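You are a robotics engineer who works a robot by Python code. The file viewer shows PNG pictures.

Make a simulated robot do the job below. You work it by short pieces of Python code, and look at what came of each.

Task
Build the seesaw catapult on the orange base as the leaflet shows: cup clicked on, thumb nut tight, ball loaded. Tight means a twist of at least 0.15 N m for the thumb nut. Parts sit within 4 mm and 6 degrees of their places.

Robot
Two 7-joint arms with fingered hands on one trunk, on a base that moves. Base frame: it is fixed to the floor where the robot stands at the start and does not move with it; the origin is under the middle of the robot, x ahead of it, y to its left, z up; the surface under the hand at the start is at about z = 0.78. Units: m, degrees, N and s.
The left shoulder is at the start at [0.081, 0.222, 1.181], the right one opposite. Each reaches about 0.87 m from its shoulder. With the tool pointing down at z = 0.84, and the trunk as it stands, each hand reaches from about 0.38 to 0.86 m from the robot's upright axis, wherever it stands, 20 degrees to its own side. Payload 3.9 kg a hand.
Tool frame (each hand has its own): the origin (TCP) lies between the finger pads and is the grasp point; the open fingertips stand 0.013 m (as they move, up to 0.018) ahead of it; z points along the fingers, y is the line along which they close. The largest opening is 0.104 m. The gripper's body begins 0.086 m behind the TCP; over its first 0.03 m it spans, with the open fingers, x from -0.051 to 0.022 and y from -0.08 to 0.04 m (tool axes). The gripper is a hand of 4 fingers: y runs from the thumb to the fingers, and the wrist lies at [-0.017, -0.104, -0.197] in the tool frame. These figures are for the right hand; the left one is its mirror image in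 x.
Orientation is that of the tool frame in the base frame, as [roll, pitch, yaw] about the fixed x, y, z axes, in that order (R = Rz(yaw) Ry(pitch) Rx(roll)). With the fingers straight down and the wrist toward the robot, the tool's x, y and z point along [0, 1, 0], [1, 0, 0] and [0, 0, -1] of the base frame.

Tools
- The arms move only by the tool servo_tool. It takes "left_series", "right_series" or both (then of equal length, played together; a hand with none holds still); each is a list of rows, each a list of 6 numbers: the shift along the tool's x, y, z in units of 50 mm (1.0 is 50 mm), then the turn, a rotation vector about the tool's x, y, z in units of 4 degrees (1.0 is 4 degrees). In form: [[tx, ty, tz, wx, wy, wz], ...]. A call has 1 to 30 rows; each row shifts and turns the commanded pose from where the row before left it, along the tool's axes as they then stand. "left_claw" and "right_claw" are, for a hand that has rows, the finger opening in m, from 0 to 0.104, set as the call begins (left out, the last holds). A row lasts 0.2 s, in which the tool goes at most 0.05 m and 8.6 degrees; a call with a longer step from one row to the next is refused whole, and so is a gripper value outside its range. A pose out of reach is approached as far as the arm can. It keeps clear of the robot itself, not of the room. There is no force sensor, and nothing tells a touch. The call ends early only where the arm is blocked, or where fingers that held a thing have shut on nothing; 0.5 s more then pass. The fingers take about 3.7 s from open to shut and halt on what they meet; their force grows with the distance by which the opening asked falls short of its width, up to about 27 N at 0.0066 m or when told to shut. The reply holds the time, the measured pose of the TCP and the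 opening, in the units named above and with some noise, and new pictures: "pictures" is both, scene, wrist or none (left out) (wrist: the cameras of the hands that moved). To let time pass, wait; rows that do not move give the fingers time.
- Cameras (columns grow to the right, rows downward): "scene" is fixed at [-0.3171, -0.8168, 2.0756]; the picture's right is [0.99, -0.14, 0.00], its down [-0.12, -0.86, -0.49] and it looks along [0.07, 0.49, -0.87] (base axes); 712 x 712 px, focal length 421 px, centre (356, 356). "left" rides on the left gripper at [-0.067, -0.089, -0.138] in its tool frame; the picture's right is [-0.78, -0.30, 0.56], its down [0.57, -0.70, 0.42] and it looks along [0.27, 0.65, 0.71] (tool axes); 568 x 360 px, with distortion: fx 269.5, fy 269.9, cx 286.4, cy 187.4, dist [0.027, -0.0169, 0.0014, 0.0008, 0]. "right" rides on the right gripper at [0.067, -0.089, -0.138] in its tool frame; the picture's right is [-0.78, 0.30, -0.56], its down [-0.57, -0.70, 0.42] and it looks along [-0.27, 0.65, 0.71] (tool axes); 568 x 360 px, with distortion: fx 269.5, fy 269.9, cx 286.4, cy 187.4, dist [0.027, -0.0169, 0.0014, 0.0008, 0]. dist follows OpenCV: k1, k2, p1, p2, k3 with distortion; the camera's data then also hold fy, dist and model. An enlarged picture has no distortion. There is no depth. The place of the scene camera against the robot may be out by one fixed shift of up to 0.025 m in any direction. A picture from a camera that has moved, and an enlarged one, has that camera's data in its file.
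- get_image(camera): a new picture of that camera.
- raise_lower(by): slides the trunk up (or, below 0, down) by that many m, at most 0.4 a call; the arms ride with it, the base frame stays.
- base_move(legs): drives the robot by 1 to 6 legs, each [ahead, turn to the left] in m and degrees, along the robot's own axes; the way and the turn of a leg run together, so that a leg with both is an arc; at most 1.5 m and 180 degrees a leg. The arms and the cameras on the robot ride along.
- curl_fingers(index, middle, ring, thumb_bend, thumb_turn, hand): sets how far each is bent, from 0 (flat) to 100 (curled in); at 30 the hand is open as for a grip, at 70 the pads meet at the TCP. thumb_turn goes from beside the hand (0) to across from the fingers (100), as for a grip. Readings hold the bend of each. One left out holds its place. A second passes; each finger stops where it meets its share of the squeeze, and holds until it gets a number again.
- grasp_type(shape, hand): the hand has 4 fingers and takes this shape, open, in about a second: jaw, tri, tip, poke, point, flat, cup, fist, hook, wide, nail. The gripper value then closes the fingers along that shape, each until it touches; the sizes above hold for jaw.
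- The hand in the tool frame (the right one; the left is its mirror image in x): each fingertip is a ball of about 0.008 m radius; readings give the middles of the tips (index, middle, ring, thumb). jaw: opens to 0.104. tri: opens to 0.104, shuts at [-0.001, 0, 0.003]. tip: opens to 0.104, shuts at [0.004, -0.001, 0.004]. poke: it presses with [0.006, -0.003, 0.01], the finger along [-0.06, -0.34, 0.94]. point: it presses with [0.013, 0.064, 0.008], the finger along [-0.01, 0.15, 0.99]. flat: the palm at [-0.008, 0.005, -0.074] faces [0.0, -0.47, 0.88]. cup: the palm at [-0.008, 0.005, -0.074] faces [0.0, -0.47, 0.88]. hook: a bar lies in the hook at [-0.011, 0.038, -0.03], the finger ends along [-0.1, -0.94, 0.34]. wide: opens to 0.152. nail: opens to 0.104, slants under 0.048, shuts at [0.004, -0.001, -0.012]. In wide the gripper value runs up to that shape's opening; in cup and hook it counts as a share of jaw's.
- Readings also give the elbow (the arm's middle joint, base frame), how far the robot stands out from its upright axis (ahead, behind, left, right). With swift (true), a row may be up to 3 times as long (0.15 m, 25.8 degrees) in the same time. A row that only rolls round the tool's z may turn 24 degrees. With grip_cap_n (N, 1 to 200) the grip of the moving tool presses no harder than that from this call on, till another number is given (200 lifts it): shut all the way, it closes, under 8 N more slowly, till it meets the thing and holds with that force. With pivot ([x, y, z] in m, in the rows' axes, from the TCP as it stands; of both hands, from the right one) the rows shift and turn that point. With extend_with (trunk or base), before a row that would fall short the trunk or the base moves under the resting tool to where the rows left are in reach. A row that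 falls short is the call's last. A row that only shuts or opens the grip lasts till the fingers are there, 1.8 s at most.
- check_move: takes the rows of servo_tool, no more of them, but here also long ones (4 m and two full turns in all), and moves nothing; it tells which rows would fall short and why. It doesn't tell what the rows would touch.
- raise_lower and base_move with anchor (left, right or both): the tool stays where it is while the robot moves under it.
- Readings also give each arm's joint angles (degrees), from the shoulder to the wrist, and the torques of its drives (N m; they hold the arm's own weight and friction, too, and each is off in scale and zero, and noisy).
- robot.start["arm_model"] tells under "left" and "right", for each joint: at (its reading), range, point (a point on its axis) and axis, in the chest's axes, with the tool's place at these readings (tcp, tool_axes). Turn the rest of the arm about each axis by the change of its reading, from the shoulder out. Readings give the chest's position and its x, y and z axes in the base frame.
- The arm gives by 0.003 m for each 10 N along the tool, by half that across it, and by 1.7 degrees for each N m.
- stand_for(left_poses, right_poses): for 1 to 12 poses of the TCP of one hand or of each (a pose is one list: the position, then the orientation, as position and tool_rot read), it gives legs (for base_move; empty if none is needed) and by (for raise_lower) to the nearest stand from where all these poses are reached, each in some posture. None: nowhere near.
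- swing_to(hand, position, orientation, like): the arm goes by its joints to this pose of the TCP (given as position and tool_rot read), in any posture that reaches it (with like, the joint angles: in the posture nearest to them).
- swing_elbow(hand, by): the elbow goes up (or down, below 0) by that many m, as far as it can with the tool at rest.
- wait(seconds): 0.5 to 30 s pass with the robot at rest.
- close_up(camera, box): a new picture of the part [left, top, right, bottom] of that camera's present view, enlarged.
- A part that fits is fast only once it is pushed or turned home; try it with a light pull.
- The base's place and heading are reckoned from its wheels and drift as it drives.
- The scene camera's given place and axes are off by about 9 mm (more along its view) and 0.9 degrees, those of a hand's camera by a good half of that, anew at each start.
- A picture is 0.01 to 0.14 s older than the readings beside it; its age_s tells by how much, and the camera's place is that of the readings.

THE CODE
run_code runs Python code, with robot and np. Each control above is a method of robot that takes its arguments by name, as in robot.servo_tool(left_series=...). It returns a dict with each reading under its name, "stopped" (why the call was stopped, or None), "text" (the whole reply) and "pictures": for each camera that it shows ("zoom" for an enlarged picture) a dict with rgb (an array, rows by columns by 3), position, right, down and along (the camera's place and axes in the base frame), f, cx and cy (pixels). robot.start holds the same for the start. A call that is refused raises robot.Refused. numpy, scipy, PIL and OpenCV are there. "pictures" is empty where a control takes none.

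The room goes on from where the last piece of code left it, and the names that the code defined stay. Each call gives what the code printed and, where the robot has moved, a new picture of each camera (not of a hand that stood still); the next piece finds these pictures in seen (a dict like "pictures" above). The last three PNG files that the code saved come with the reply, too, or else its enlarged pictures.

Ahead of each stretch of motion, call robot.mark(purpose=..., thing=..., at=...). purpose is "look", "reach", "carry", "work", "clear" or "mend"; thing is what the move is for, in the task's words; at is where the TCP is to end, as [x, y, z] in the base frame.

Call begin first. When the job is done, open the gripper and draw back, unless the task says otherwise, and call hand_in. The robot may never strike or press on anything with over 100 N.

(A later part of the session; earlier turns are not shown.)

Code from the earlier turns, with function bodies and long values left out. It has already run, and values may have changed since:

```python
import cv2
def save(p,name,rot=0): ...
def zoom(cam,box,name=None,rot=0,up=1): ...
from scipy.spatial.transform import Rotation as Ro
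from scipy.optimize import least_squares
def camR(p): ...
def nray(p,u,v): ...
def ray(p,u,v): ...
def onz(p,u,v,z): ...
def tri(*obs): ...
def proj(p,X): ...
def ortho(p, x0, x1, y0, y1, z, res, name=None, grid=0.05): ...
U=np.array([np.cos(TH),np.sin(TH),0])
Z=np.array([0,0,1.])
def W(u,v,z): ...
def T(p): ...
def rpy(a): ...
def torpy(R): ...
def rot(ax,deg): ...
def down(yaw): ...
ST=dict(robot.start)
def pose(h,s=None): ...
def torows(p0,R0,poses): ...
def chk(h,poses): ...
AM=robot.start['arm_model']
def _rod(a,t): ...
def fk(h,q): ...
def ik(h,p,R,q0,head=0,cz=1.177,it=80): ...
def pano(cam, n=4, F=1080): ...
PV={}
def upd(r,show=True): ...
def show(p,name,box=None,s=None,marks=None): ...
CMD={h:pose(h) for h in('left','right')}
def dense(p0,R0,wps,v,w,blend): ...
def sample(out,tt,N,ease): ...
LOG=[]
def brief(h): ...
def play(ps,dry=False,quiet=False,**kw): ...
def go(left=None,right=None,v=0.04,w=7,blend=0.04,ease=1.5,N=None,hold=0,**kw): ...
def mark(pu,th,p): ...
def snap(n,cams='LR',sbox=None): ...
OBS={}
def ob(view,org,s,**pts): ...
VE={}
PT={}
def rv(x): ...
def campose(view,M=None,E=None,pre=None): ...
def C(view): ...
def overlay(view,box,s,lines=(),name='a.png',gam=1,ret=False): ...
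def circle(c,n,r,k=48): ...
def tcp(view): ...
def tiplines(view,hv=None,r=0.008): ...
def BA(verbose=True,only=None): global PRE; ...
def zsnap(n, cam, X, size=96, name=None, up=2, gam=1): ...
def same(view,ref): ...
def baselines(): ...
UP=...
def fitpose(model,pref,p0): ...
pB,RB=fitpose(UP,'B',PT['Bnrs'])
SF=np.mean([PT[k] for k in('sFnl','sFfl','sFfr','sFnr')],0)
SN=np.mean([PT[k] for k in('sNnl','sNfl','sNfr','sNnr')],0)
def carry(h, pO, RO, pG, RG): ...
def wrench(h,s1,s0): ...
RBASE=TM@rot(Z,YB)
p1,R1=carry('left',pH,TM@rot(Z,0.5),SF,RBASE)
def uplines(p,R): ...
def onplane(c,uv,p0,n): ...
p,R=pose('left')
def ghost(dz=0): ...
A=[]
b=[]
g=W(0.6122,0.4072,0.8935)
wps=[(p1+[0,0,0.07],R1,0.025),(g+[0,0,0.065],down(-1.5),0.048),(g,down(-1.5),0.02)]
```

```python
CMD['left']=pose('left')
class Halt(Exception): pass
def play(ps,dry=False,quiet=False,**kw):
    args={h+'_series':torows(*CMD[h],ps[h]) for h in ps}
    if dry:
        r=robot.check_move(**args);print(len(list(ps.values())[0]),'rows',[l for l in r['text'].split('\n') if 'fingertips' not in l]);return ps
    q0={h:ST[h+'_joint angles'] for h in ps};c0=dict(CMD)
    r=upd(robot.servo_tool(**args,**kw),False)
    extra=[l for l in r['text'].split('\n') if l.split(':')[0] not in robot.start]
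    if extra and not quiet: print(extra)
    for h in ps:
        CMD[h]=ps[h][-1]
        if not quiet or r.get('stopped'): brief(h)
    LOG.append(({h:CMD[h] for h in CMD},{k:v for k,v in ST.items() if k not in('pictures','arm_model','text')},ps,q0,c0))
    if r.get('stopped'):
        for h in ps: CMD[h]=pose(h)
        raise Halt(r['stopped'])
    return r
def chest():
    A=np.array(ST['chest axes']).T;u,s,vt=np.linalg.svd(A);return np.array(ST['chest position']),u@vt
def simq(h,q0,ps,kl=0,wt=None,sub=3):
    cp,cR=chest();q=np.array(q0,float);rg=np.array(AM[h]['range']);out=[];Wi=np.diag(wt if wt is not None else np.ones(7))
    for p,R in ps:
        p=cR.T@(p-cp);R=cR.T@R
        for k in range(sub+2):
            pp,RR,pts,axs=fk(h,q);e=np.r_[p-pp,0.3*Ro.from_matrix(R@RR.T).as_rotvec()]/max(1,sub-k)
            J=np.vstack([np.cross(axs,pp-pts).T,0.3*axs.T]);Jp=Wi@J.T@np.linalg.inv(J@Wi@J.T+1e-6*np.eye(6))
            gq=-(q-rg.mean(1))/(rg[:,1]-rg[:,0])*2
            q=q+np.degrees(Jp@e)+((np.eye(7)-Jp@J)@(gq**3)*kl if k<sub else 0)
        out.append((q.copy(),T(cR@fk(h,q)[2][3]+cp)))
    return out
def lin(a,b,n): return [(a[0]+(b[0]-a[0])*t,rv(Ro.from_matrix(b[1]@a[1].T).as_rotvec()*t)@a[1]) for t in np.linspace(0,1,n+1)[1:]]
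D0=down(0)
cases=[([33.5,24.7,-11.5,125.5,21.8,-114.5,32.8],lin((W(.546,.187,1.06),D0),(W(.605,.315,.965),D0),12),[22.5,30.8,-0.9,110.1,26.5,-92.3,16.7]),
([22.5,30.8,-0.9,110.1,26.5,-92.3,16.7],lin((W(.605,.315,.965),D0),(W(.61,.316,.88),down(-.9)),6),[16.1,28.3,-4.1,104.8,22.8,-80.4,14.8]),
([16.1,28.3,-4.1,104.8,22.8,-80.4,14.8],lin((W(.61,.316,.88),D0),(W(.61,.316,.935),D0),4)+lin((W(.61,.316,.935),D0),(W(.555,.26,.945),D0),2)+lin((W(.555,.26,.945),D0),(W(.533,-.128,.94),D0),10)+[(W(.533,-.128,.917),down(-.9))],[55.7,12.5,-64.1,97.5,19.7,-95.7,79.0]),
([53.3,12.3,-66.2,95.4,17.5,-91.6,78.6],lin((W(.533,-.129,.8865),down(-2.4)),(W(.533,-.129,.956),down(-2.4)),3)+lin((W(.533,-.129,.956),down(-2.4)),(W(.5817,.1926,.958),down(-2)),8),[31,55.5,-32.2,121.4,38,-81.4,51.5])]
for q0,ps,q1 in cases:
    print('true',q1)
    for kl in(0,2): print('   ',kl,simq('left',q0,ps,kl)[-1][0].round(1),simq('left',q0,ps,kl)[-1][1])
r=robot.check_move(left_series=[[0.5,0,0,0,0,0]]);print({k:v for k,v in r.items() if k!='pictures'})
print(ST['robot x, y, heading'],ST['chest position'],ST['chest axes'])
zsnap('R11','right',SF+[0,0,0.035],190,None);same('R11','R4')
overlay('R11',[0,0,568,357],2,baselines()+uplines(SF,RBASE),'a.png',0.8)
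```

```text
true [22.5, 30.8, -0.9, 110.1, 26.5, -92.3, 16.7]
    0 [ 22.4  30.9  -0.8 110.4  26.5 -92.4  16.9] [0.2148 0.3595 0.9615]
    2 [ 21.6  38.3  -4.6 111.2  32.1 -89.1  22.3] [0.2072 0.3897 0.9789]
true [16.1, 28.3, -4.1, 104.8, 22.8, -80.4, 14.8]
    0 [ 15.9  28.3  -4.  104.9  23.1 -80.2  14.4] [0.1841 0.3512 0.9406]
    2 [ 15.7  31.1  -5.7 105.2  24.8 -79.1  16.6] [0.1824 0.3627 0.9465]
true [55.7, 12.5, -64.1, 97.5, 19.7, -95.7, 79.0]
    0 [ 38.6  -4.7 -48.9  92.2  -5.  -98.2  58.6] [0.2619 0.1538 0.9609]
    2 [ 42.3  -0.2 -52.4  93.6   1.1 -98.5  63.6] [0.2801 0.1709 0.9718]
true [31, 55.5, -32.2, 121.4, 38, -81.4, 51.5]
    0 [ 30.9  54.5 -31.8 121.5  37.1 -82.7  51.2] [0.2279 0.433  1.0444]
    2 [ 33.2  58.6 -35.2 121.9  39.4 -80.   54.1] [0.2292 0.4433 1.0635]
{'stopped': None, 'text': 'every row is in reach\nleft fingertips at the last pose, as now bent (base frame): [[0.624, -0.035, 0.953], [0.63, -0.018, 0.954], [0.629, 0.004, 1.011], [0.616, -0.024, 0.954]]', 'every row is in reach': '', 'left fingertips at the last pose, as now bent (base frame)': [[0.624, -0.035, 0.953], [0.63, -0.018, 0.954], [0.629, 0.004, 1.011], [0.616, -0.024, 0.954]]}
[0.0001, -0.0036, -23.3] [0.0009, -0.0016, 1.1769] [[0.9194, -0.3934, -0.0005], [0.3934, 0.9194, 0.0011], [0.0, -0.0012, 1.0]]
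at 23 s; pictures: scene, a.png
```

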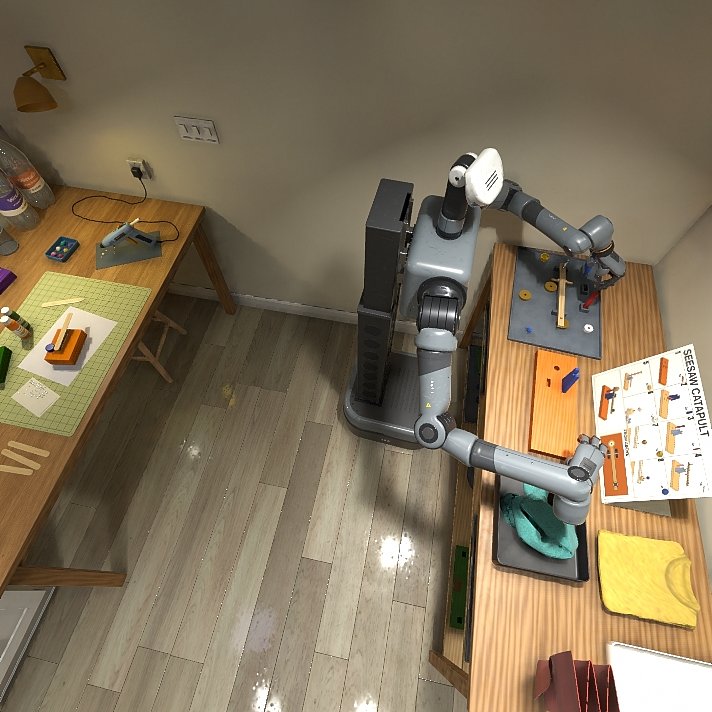

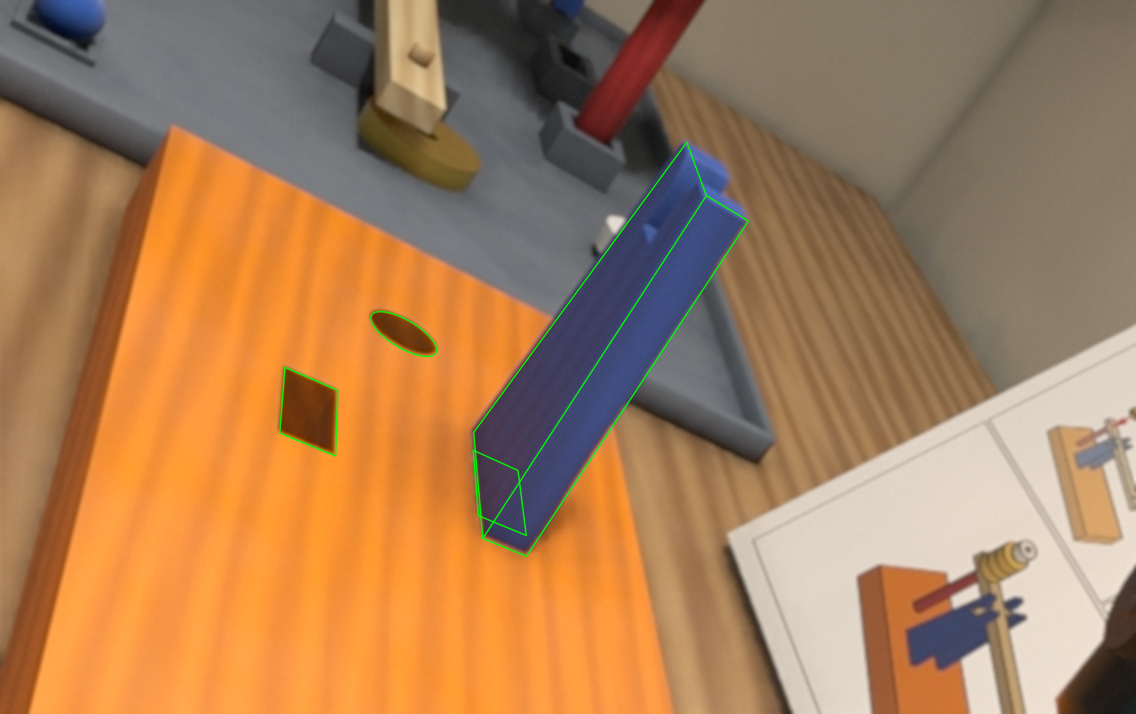

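```python
def wallv(u): return 0.5254+(u-0.8871)*0.0524
def swingq(h,q,by):
    q=np.array(q,float);p0,R0,pts,_=fk(h,q);z1=pts[3][2]+by
    for k in range(300):
        pp,RR,pts,axs=fk(h,q);J=np.vstack([np.cross(axs,pp-pts).T,0.3*axs.T]);n=np.linalg.svd(J)[2][-1]
        dz=(np.cross(axs[:3],pts[3]-pts[:3])[:,2])@n[:3]
        if abs(z1-pts[3][2])<5e-4 or abs(dz)<0.004: break
        e=np.r_[p0-pp,0.3*Ro.from_matrix(R0@RR.T).as_rotvec()]
        q=q+np.degrees(np.linalg.pinv(J)@e+n*np.clip((z1-pts[3][2])/dz,-0.02,0.02))
    return q
def plan(h,wps,start=None,v=0.04,w=7,blend=0.04,ease=1.5,N=None):
    d=dense(*(start or CMD[h]),wps,v,w,blend)
    return sample(*d,N or int(np.ceil(d[1][-1]+ease*0.9)),ease)
def report(h,q0,ps,pr=True):
    o=simq(h,q0,ps);E=np.array([x[1] for x in o]);Q=np.array([x[0] for x in o]);rg=np.array(AM[h]['range'])
    gap=(wallv(E[:,0])-E[:,1]).min();mg=np.minimum(Q-rg[:,0],rg[:,1]-Q).min(0)
    if pr: print(h,'wall gap %.3f'%gap,'elbow zmin %.3f'%E[:,2].min(),'end',E[-1].round(3),'q',Q[-1].round(0),'margins',mg.round(0))
    return gap,Q[-1]
def go(left=None,right=None,v=0.04,w=7,blend=0.04,ease=1.5,N=None,hold=0,**kw):
    D={h:dense(*CMD[h],x,v,w,blend) for h,x in(('left',left),('right',right)) if x is not None}
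    if N is None: N=int(np.ceil(max(d[1][-1] for d in D.values())+ease*0.9))
    ps={h:sample(*D[h],N,ease) for h in D}
    for h in ps:
        gap,_=report(h,ST[h+'_joint angles'],ps[h],kw.get('dry',False))
        if gap<0.075 and not kw.get('dry'): raise Halt('elbow would come near the wall %.3f'%gap)
        ps[h]+= [ps[h][-1]]*hold
    return play(ps,**kw)
wps=[(g+[0,0,0.06],down(-1.5),0.04),(g,down(-1.5),0.02)]
ps=plan('left',wps,blend=0.03)
for by in(-0.06,-0.08,-0.09,-0.10,-0.11):
    q=swingq('left',ST['left_joint angles'],by);print(by,simq('left',q,[CMD['left']])[0][1]);report('left',q,ps)
```

```text
-0.06 [0.2225 0.3881 0.988 ]
left wall gap 0.048 elbow zmin 0.989 end [0.169 0.434 1.001] q [ 15.  49.  -5. 100.  43. -71.  14.] margins [ 81.  64. 126.  25. 118.  26. 133.]
-0.08 [0.2212 0.3632 0.968 ]
left wall gap 0.069 elbow zmin 0.969 end [0.175 0.413 0.982] q [ 15.  43.  -0.  99.  39. -74.  10.] margins [ 81.  58. 129.  25. 123.  23. 138.]
-0.09 [0.2205 0.3476 0.9578]
left wall gap 0.083 elbow zmin 0.959 end [0.179 0.4   0.972] q [ 16.  39.   2.  99.  37. -76.   8.] margins [ 82.  54. 131.  26. 125.  21. 141.]
-0.1 [0.2199 0.33   0.9483]
left wall gap 0.097 elbow zmin 0.949 end [0.184 0.386 0.963] q [ 16.  36.   4.  99.  34. -78.   5.] margins [ 82.  50. 133.  26. 128.  20. 144.]
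-0.11 [0.2192 0.3052 0.9378]
left wall gap 0.117 elbow zmin 0.939 end [0.192 0.366 0.953] q [ 18.  31.   8.  98.  30. -81.   1.] margins [ 84.  44. 136.  27. 132.  18. 148.]
at 23 s; pictures: none, as the robot has not moved
```

```python
mark('mend','elbow away from the wall',CMD['left'][0])
upd(robot.swing_elbow(hand='left',by=-0.10),False);brief('left')
mark('reach','second blue upright',g)
go(left=wps,blend=0.03,left_claw=0.032)
zsnap('L10','left',g-[0,0,0.02],220,None)
overlay('L10',[0,0,568,357],2,uplines(pB,RB),'b.png',0.7)
```

```text
left t 24.6 T [0.5819 0.1924 0.958 ] meas-cmd mm [ 0.1 -0.3  0.2] deg [-0.1  0.  -0. ] open 0.0 q [23.6, 27.3, -16.2, 117.7, 19.8, -95.0, 30.7] elbow [0.219 0.336 0.953] cz 1.177
   tips [[-0.0066, 0.0056, 0.0039], [0.0103, 0.0026, 0.0031], [0.0295, -0.0058, -0.0604], [0.0008, -0.0074, 0.0024]] tq [13.0, 4.08, 5.49, 6.12, -1.03, 0.54, 0.19]
["left joints allow a turn about the tool's z of: [100.0, -150.0]"]
left t 26.9 T [0.6136 0.4072 0.8929] meas-cmd mm [ 1.4  0.  -0.6] deg [ 0.01  0.2  -0.3 ] open 0.032 q [16.6, 37.1, 3.3, 98.1, 35.4, -77.5, 5.7] elbow [0.184 0.393 0.968] cz 1.1779
   tips [[-0.0082, 0.0246, 0.0044], [0.0112, 0.0234, 0.0041], [0.0306, -0.0069, -0.0546], [-0.0007, -0.0247, 0.0033]] tq [11.46, 9.28, 5.82, 7.54, -0.81, 0.78, 0.15]
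at 27 s; pictures: scene, left, b.png
```

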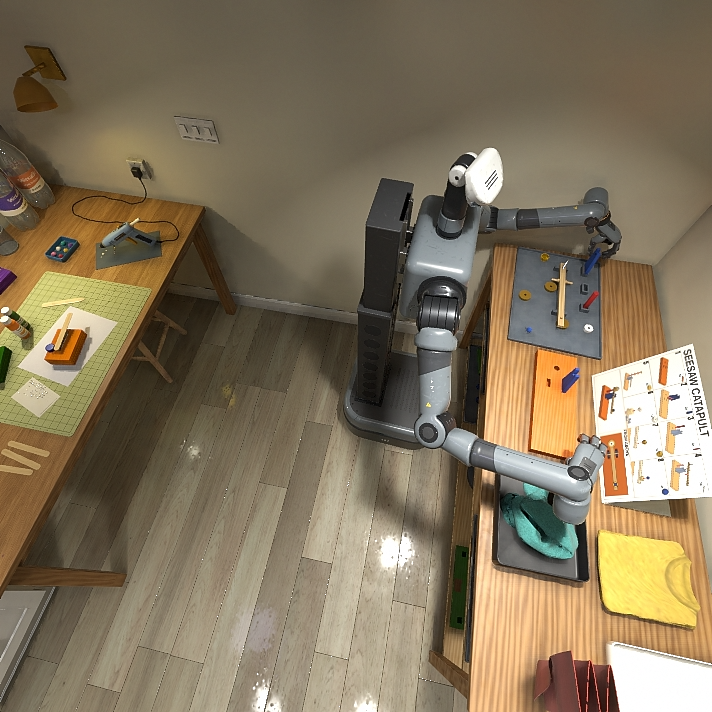

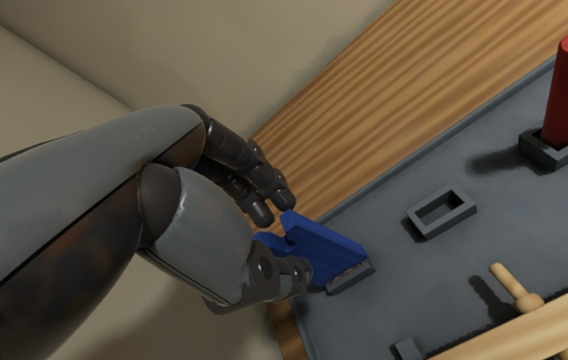

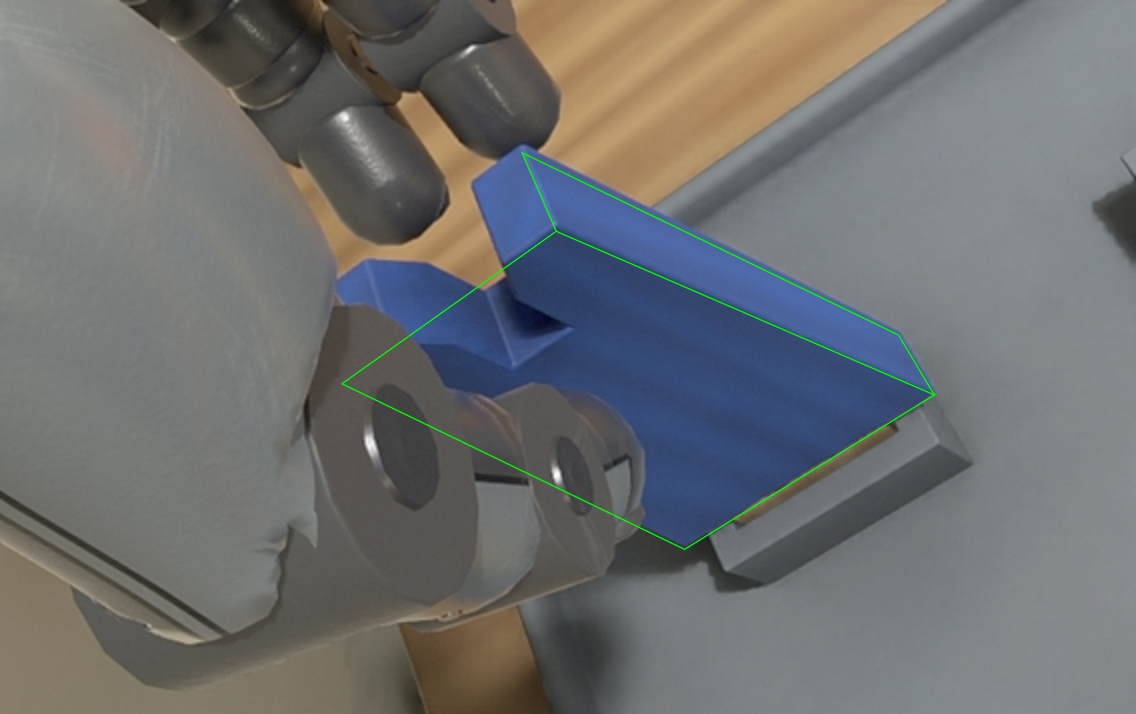

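```python
snap('10p','L')
go(left=[(g-0.001*U,down(-1.5))],N=1,left_claw=0.0,hold=5)
if not 0.002<ST['left_opening']<0.013: raise Halt('grip?')
g=CMD['left'][0]
tgt=SN+W(0.002,0,0.089+0.028)
mark('carry','second blue upright',tgt)
go(left=[(g+[0,0,0.022],down(-1.5),0.012),(g+[0,0,0.055],down(-1.5),0.025),(W(0.56,0.27,0.958),down(-1.8)),(tgt+[0,0,0.025],down(-2)),(tgt,down(-2),0.015)],blend=0.03)
snap('12','L')
zsnap('R12','right',SN+[0,0,0.055],200);same('R12','R4')
zsnap('S12','scene',SN+[0,0,0.04],118)
p,R=pose('left');pg,Rg=pose('left',PV['L10']['st']);pH=p+R@Rg.T@(pB-pg+0.001*U);RH=R@Rg.T@RB
overlay('R12',[140,0,480,340],4,[],'a.png',0.7)
overlay('L12',[1030,780,1630,1400],2,[],'b.png',0.7)
overlay('S12',[260,240,520,460],4,[],'c.png',0.7)
```

```text
["left joints allow a turn about the tool's z of: [100.0, -150.0]"]
left t 28.6 T [0.613  0.4084 0.8928] meas-cmd mm [ 1.8  1.2 -0.7] deg [ 0.   0.1 -0.3] open 0.0067 q [16.4, 37.1, 3.4, 98.4, 35.3, -77.6, 5.8] elbow [0.184 0.394 0.97 ] cz 1.1778
   tips [[-0.0089, 0.0093, 0.0042], [0.0109, 0.0083, 0.0026], [0.0304, -0.0073, -0.0573], [-0.0002, -0.0125, 0.0022]] tq [11.33, 8.87, 6.49, 7.17, -0.77, 0.79, 0.04]
["left joints allow a turn about the tool's z of: [250.0, -20.0]"]
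left t 33.2 T [ 0.4857 -0.1251  0.9264] meas-cmd mm [-0.2  1.3 -0.6] deg [ 0.   0.1 -0.1] open 0.005 q [53.8, 13.7, -65.9, 107.1, 18.8, -101.8, 82.2] elbow [0.328 0.226 1.022] cz 1.1782
   tips [[-0.0089, 0.0093, 0.0042], [0.0104, 0.009, 0.003], [0.03, -0.0053, -0.064], [-0.0002, -0.0125, 0.0022]] tq [12.19, -1.0, 8.34, 5.02, -1.36, 0.11, 0.03]
at 33 s; pictures: scene, left, a.png, b.png, c.png
```

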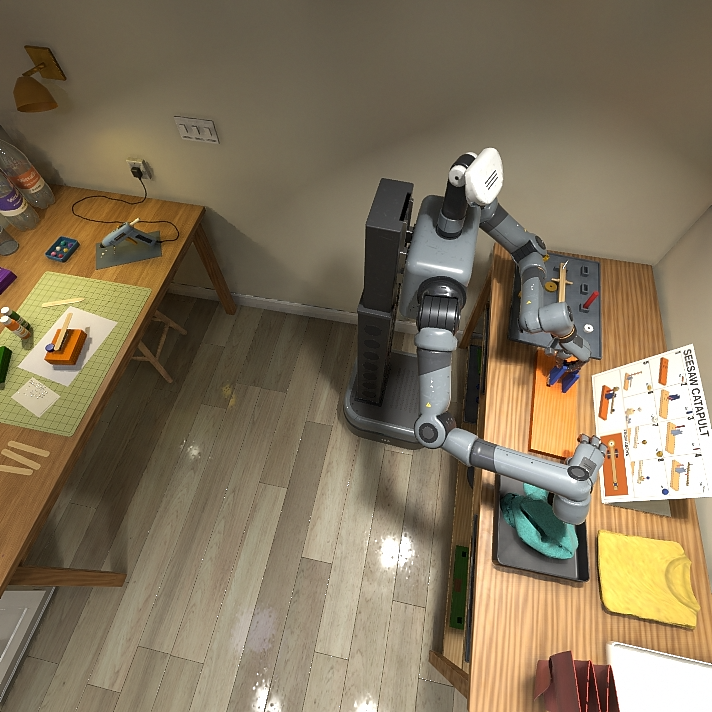

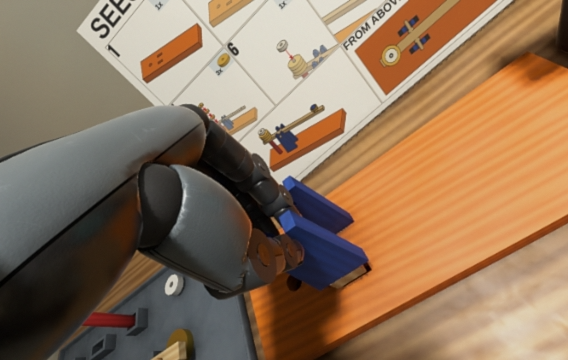

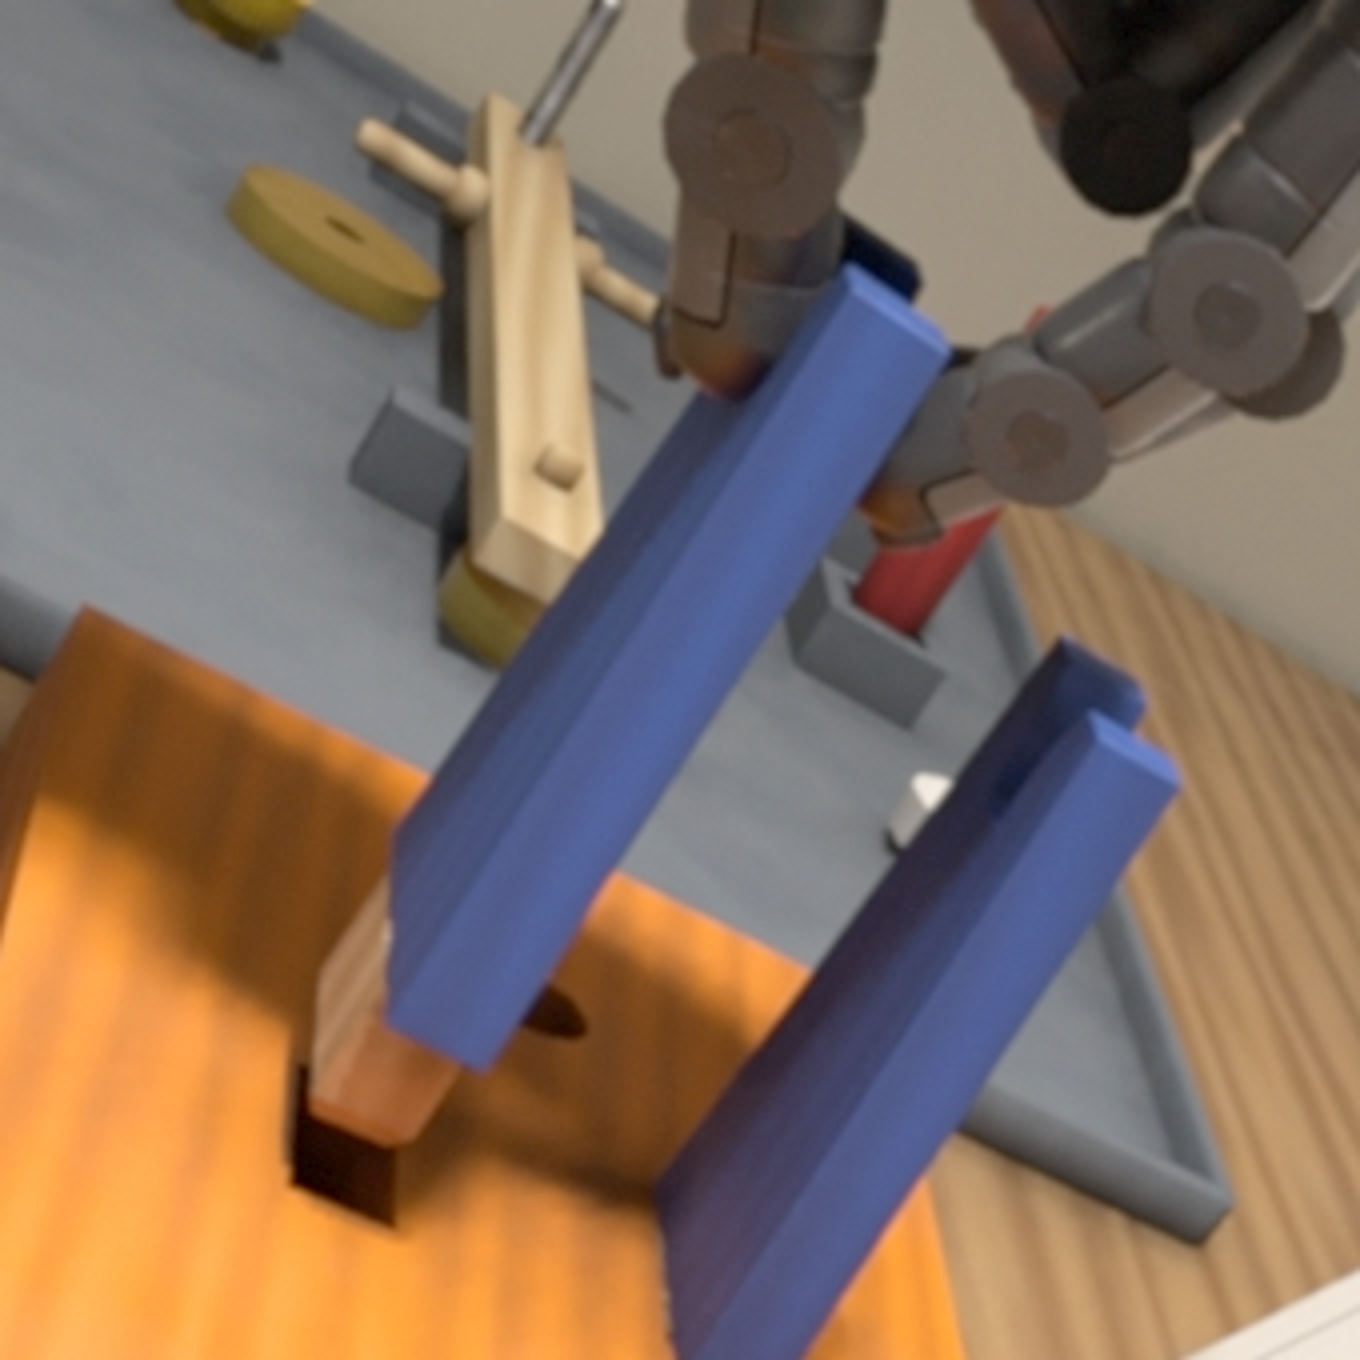

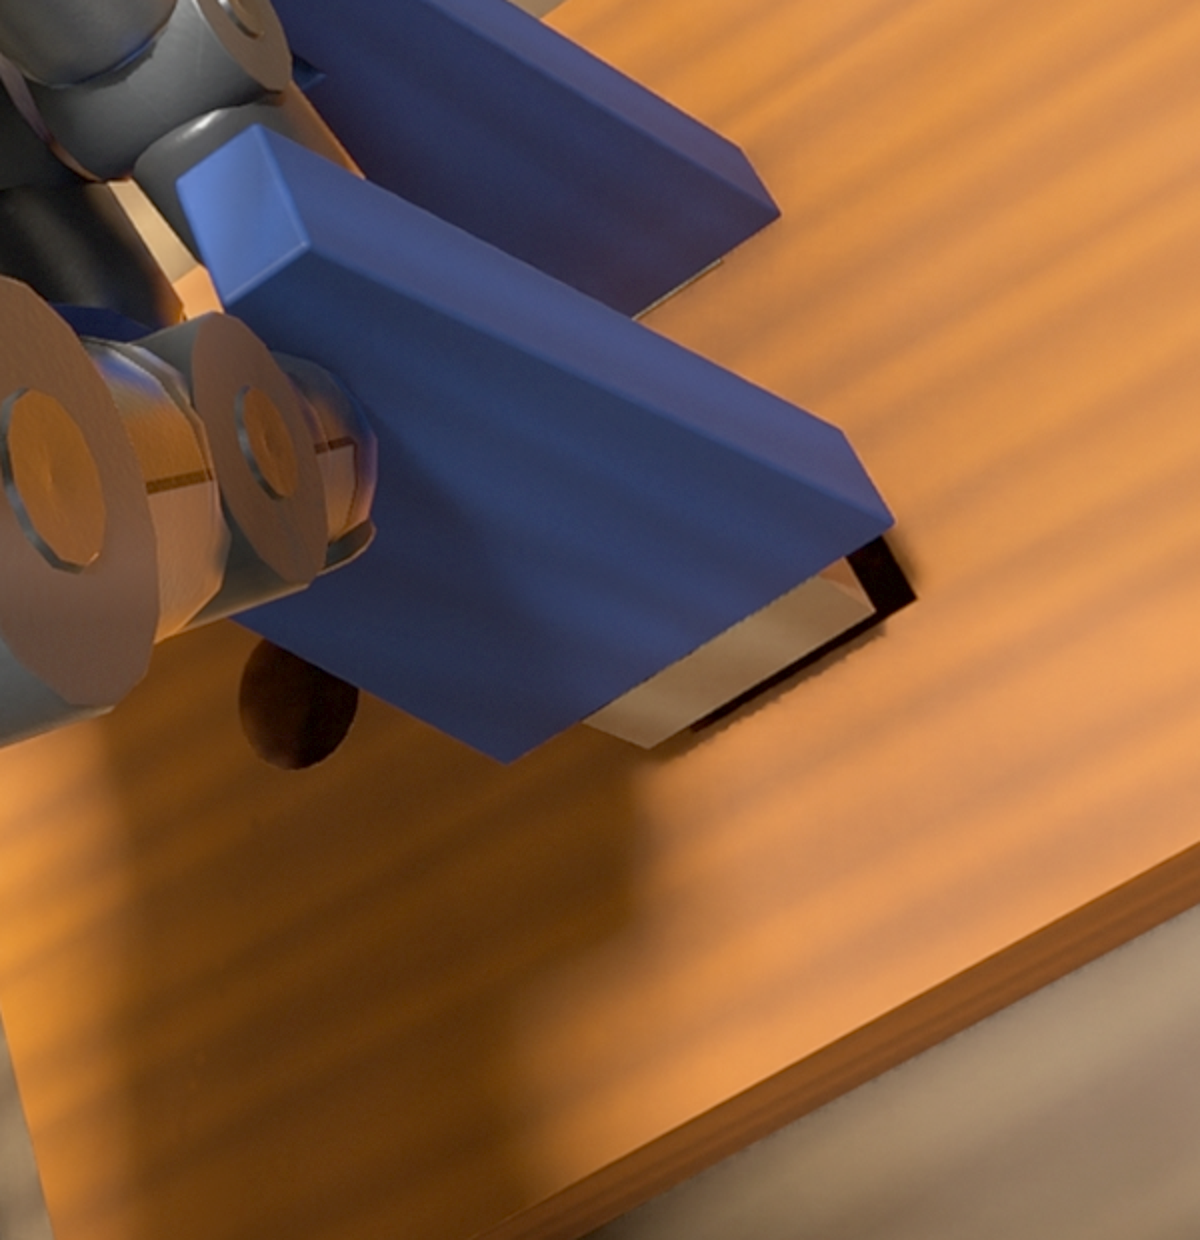

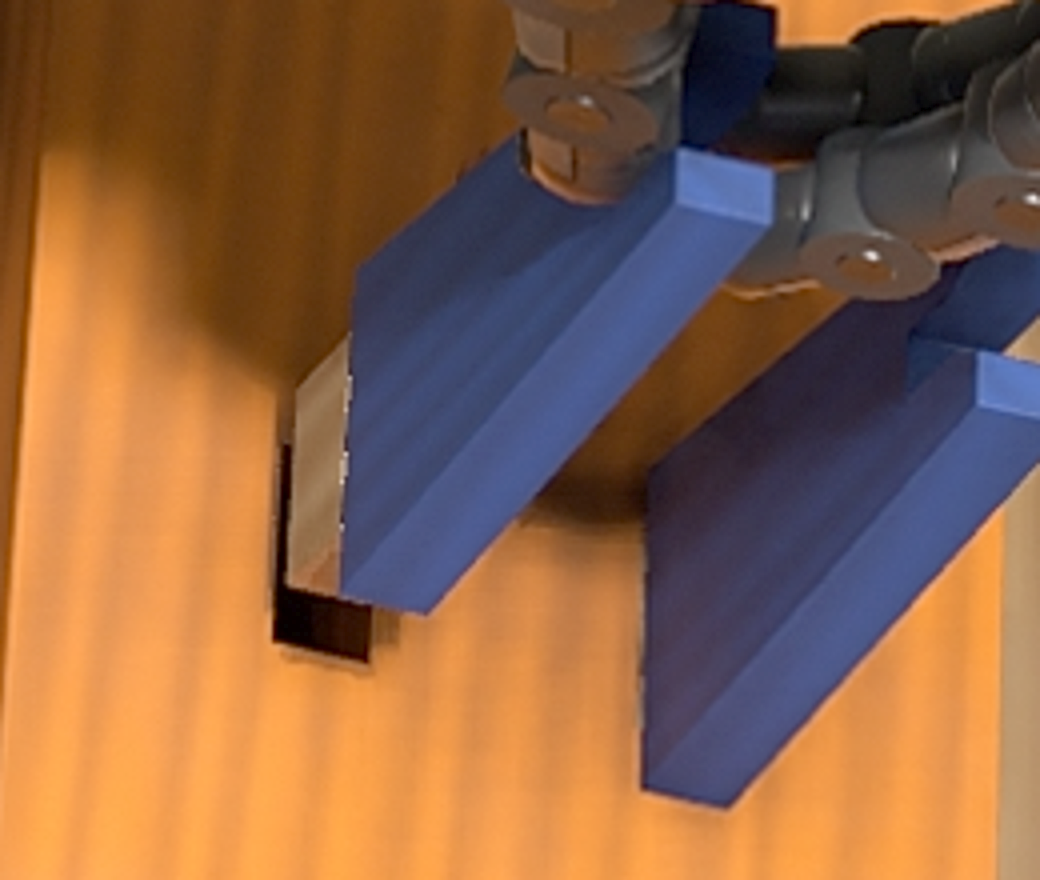

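```python
def reg(view,sp=0.001,sr=0.002):
    ks=[k for v,k in OBS if v==view and k in PT];e0=VE.get(view,np.zeros(6)).copy()
    def res(e):
        VE[view]=e;return np.r_[(proj(C(view),np.array([PT[k] for k in ks]))-np.array([OBS[(view,k)] for k in ks])).ravel()/0.7,(e-e0)/([sp]*3+[sr]*3)]
    s=least_squares(res,e0,x_scale=1e-3,loss='soft_l1',f_scale=2);VE[view]=s.x
    print('reg',view,(np.r_[T(s.x[:3]),T(s.x[3:])]*1000).round(1),'res',(s.fun[:-6]*0.7).round(1))
ob('R12',(140,0),4,bnl=(86,602),sNnr=(291,1184),sNfr=(397,1229),w1=(345,229),bmnr=(504,519),Jfrt=(953,351),Jnrt=(857,293),Jfrs=(486,1073),Jnrs=(386,1024),Jnls=(393,834))
ob('L12',(1030,780),2,sNnr=(917,599),sNnl=(694,735),Jfrt=(259,123),Jnrt=(309,246),Jfrs=(841,430),Jnrs=(896,523),Jnls=(508,765))
ob('S12',(260,240),4,Jfrt=(773,226),Jnrt=(676,205),Jfrs=(429,615),Jnrs=(341,596),Jnls=(356,270))
def refine(view,k,rad=8):
    # corner refinement round the predicted place of a known point
    uv=proj(C(view),PT[k]).astype('float32');gray=cv2.cvtColor(PV[view]['rgb'].astype('uint8'),cv2.COLOR_RGB2GRAY)
    off=0.5 if PV[view]['cam']=='scene' or PV[view].get('z') else 0
    q=cv2.cornerSubPix(gray,(uv-off).reshape(1,1,2).copy(),(rad,rad),(-1,-1),(3,40,0.01))[0,0]+off;print(k,uv[0],q);OBS[(view,k)]=tuple(q)
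refine('L12','faBL',10)
reg('R12');reg('L12')
pH,RH=fitpose(UP,'J',SN);print(T(SN))
```

```text
faBL [1544.3007  383.1264] [1544.3007  383.1264]
reg R12 [-0.7 -0.2 -0.2 -0.7  1.  -1. ] res [ 0.1 -0.1 -0.2  0.2 -0.1 -0.1  0.2  0.5 -0.  -0.6]
reg L12 [ 0.4 -0.1 -0.1  0.5  0.3 -0.5] res [ 0.4  0.1 -0.4 -0.2  0.1  0.1]
J T [ 0.4813 -0.1243  0.8384] rot deg [ 0.91  0.87 -0.34] rms 0.72
[ 0.4839 -0.1264  0.81  ]
at 33 s; pictures: none, as the robot has not moved
```

```python
OBS.pop(('L12','faBL'))
p1,R1=carry('left',pH,RH,SN,RBASE)
s0=dict(ST)
mark('carry','second blue upright',p1)
go(left=[(p1+[0,0,0.0235],R1,0.004),(p1+[0,0,0.014],R1,0.004),(p1-[0,0,0.004],R1,0.006)],blend=0.002)
print(wrench('left',ST,s0))
zsnap('R13','right',SN+[0,0,0.055],200);same('R13','R12')
overlay('R13',[140,0,480,357],3,uplines(SN,RBASE)+uplines(SF,RBASE),'a.png',0.7)
```

```text
["left joints allow a turn about the tool's z of: [250.0, -30.0]"]
left t 35.0 T [ 0.4871 -0.1268  0.8978] meas-cmd mm [-0.1  0.3  3.1] deg [-0.02 -0.    0.05] open 0.0051 q [51.3, 14.5, -68.7, 105.7, 15.5, -97.1, 83.1] elbow [0.317 0.231 1.008] cz 1.1781
   tips [[-0.0089, 0.0093, 0.0042], [0.0113, 0.0079, 0.0038], [0.03, -0.0046, -0.0644], [-0.0002, -0.0125, 0.0022]] tq [10.33, -0.92, 6.4, 4.49, -0.42, 0.05, 0.04]
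(array([-1.4, -0.5, -4.6]), array([-1.86,  0.08, -1.94, -0.53,  0.94, -0.06,  0.01]))
at 35 s; pictures: scene, left, a.png
```

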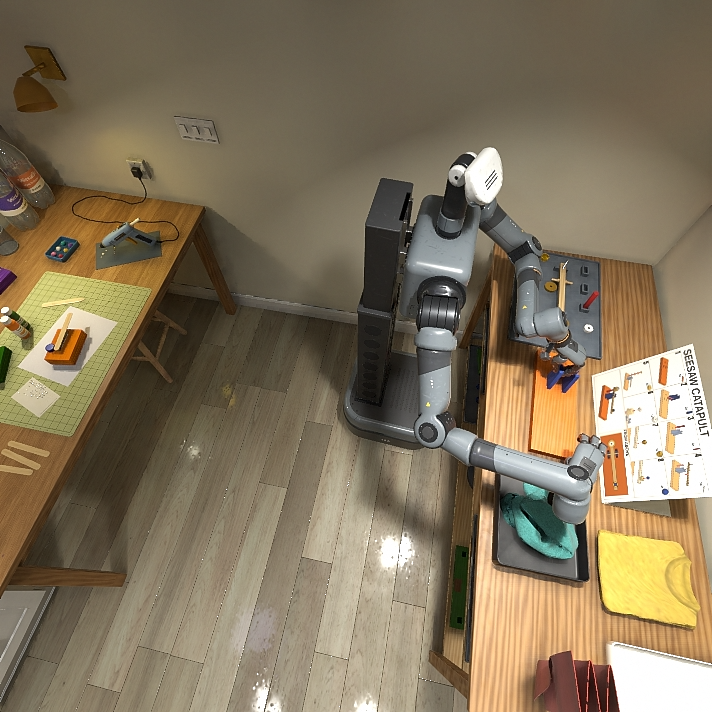

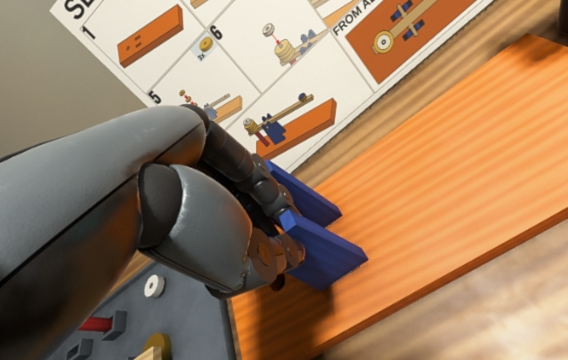

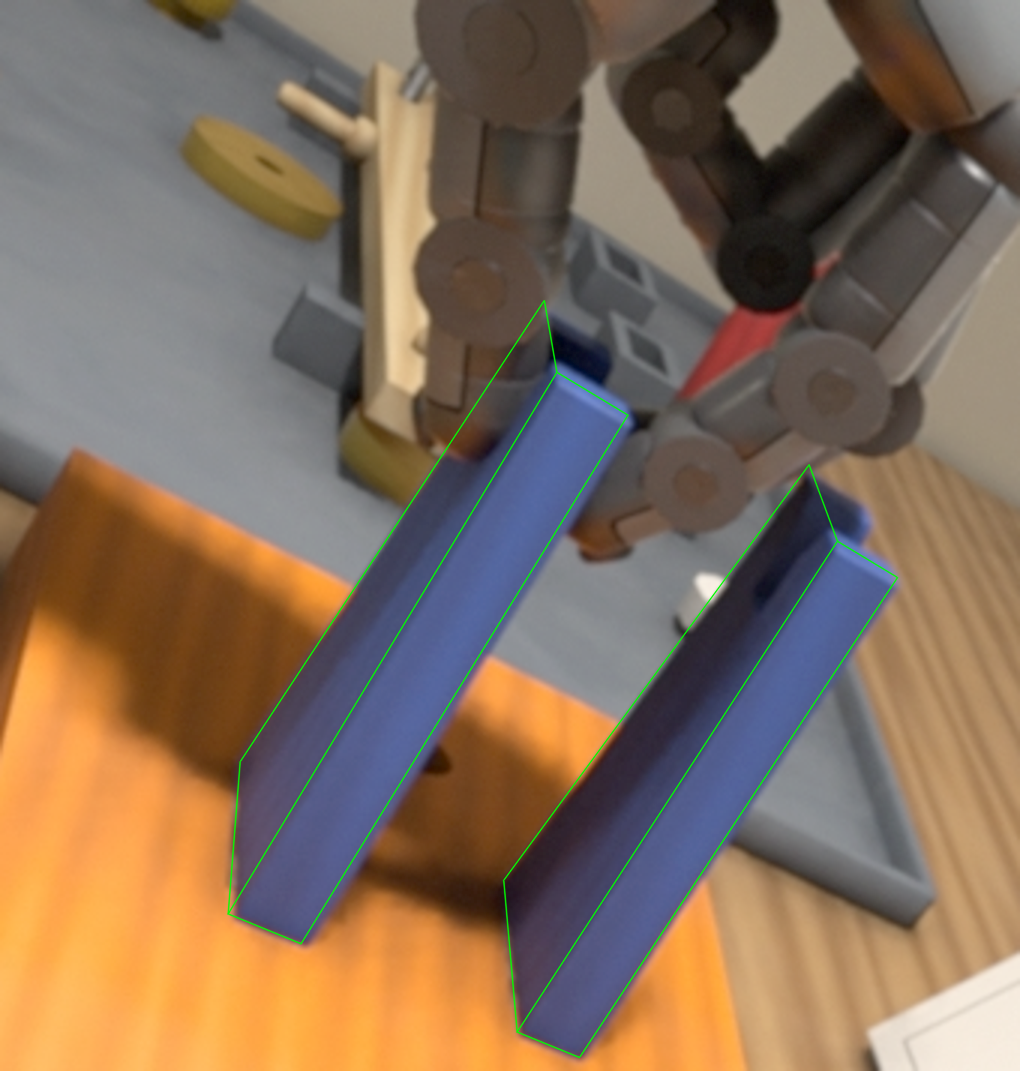

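```python
mark('work','second blue upright',p1)
go(left=[(p1-[0,0,0.008],R1,0.004)],ease=0.5,quiet=True)
mark('clear','second blue upright',p1+[0,0,0.06])
go(left=[(p1,R1,0.005)],ease=0.5,hold=1,left_claw=0.022,quiet=True)
go(left=[(p1+[0,0,0.035],R1,0.018),(p1+W(0.01,0.03,0.075),R1,0.03)],blend=0.015)
def ikel(h,p,R,q0,elz):
    q=simq(h,q0,lin(fkw(h,q0),(p,R),20))[-1][0];cp,cR=chest()
    return swingq(h,q,elz-(cp+cR@fk(h,q)[2][3])[2])
def fkw(h,q):
    cp,cR=chest();p,R,_,_=fk(h,q);return cp+cR@p,cR@R
def jpath(h,q0,q1):
    cp,cR=chest()
    for t in np.linspace(0,1,7):
        q=np.array(q0)+(np.array(q1)-q0)*t;p,R,pts,_=fk(h,q);print('  tcp',T(cp+cR@p).round(3),'z',T(cR@R[:,2]).round(2),'elbow',T(cp+cR@pts[3]).round(3))
gp=PT['post']+W(0.0005,0,-0.009)
q1=ikel('left',gp+[0,0,0.07],down(-10),ST['left_joint angles'],0.945);print(q1);jpath('left',ST['left_joint angles'],q1)
```

```text
["left joints allow a turn about the tool's z of: [250.0, -80.0]"]
left t 38.4 T [ 0.4958 -0.097   0.9732] meas-cmd mm [-1.4  0.1 -0.5] deg [-0.01  0.2   0.05] open 0.0196 q [54.4, 17.8, -59.5, 113.2, 21.7, -105.1, 78.2] elbow [0.33  0.242 1.031] cz 1.1787
   tips [[-0.0083, 0.0186, 0.0045], [0.0111, 0.0186, 0.0043], [0.0295, -0.0063, -0.0542], [0.0002, -0.0189, 0.0028]] tq [12.97, -1.01, 8.02, 4.4, -1.2, 0.28, 0.04]
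[ 23.8356  21.5596  -7.1329 109.8975  21.6669 -91.3405  12.0675]
  tcp [ 0.496 -0.097  0.976] z [ 0.01 -0.02 -1.  ] elbow [0.332 0.243 1.031]
  tcp [ 0.523 -0.067  0.984] z [-0.02 -0.04 -1.  ] elbow [0.318 0.254 1.014]
  tcp [ 0.551 -0.027  0.987] z [-0.04 -0.06 -1.  ] elbow [0.303 0.266 0.998]
  tcp [0.575 0.023 0.983] z [-0.04 -0.07 -1.  ] elbow [0.286 0.278 0.983]
  tcp [0.595 0.083 0.974] z [-0.03 -0.06 -1.  ] elbow [0.267 0.29  0.969]
  tcp [0.607 0.152 0.961] z [-0.02 -0.04 -1.  ] elbow [0.246 0.301 0.956]
  tcp [0.609 0.227 0.943] z [-0. -0. -1.] elbow [0.223 0.313 0.945]
at 38 s; pictures: scene, left
```

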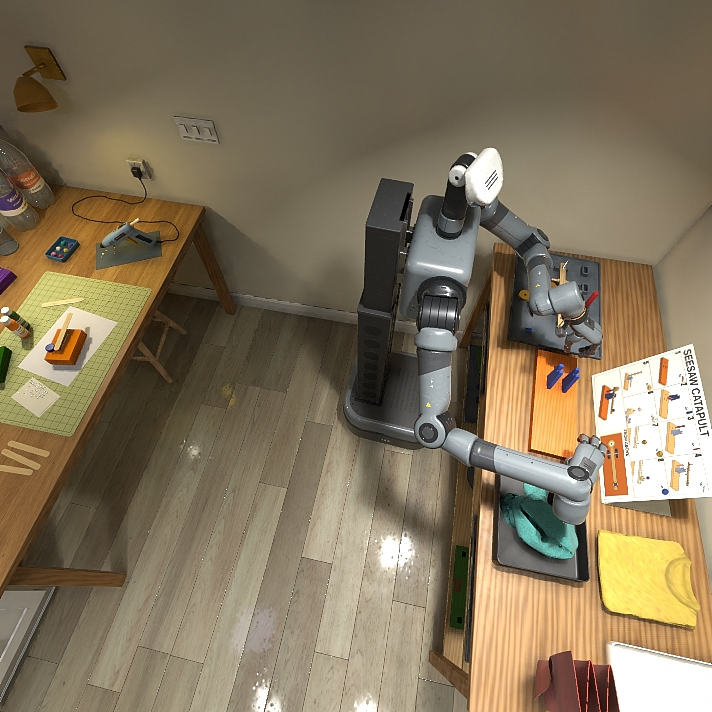

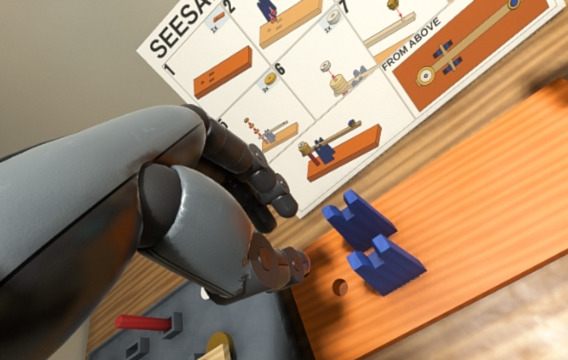

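```python
snap('14','L')
def swing(h,p,R,like):
    r=upd(robot.swing_to(hand=h,position=[float(x) for x in p],orientation=[float(x) for x in torpy(R)],like=[float(x) for x in like]),False)
    extra=[l for l in r['text'].split('\n') if l.split(':')[0] not in robot.start]
    if extra: print(extra)
    CMD[h]=(np.array(p),R);brief(h)
    if r.get('stopped'): CMD[h]=pose(h);raise Halt(r['stopped'])
mark('reach','red post',gp)
swing('left',gp+[0,0,0.07],down(-10),q1)
go(left=[(gp,down(-10))],v=0.02,left_claw=0.034)
def cyl(p,a,r,L,view):
    o=campose(view)[0];n=np.cross(a,p-o);n/=np.linalg.norm(n);q=p+np.array(a)*L
    return [circle(p,a,r),circle(q,a,r),np.array([p+n*r,q+n*r]),np.array([p-n*r,q-n*r])]
zsnap('L15','left',gp-[0,0,0.02],220,None)
overlay('L15',[0,0,568,357],2,cyl(PT['post'],-Z,0.008,0.08,'L15'),'b.png',0.7)
```

```text
left t 40.4 T [0.6092 0.2271 0.943 ] meas-cmd mm [ 0.3 -0.1  0.1] deg [-0.12 -0.08 -0.3 ] open 0.0196 q [24.0, 21.8, -7.2, 110.1, 22.1, -91.4, 12.1] elbow [0.222 0.318 0.945] cz 1.1784
   tips [[-0.0083, 0.0186, 0.0045], [0.0111, 0.0186, 0.0043], [0.0295, -0.0063, -0.0542], [0.0002, -0.0189, 0.0028]] tq [13.51, 4.2, 3.98, 7.14, -0.82, 0.6, 0.12]
["left joints allow a turn about the tool's z of: [200.0, -120.0]"]
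left t 41.9 T [0.6085 0.2267 0.8727] meas-cmd mm [-0.4 -0.5 -0.2] deg [-0.1   0.02 -0.3 ] open 0.0293 q [17.8, 20.6, -10.0, 106.0, 19.1, -81.3, 10.9] elbow [0.193 0.31  0.926] cz 1.1784
   tips [[-0.0092, 0.0252, 0.0043], [0.0116, 0.0249, 0.0047], [0.0295, -0.0063, -0.0542], [0.0004, -0.0249, 0.0041]] tq [12.1, 2.9, 3.95, 7.68, -0.88, 0.83, 0.16]
at 42 s; pictures: scene, left, L.png, b.png
```

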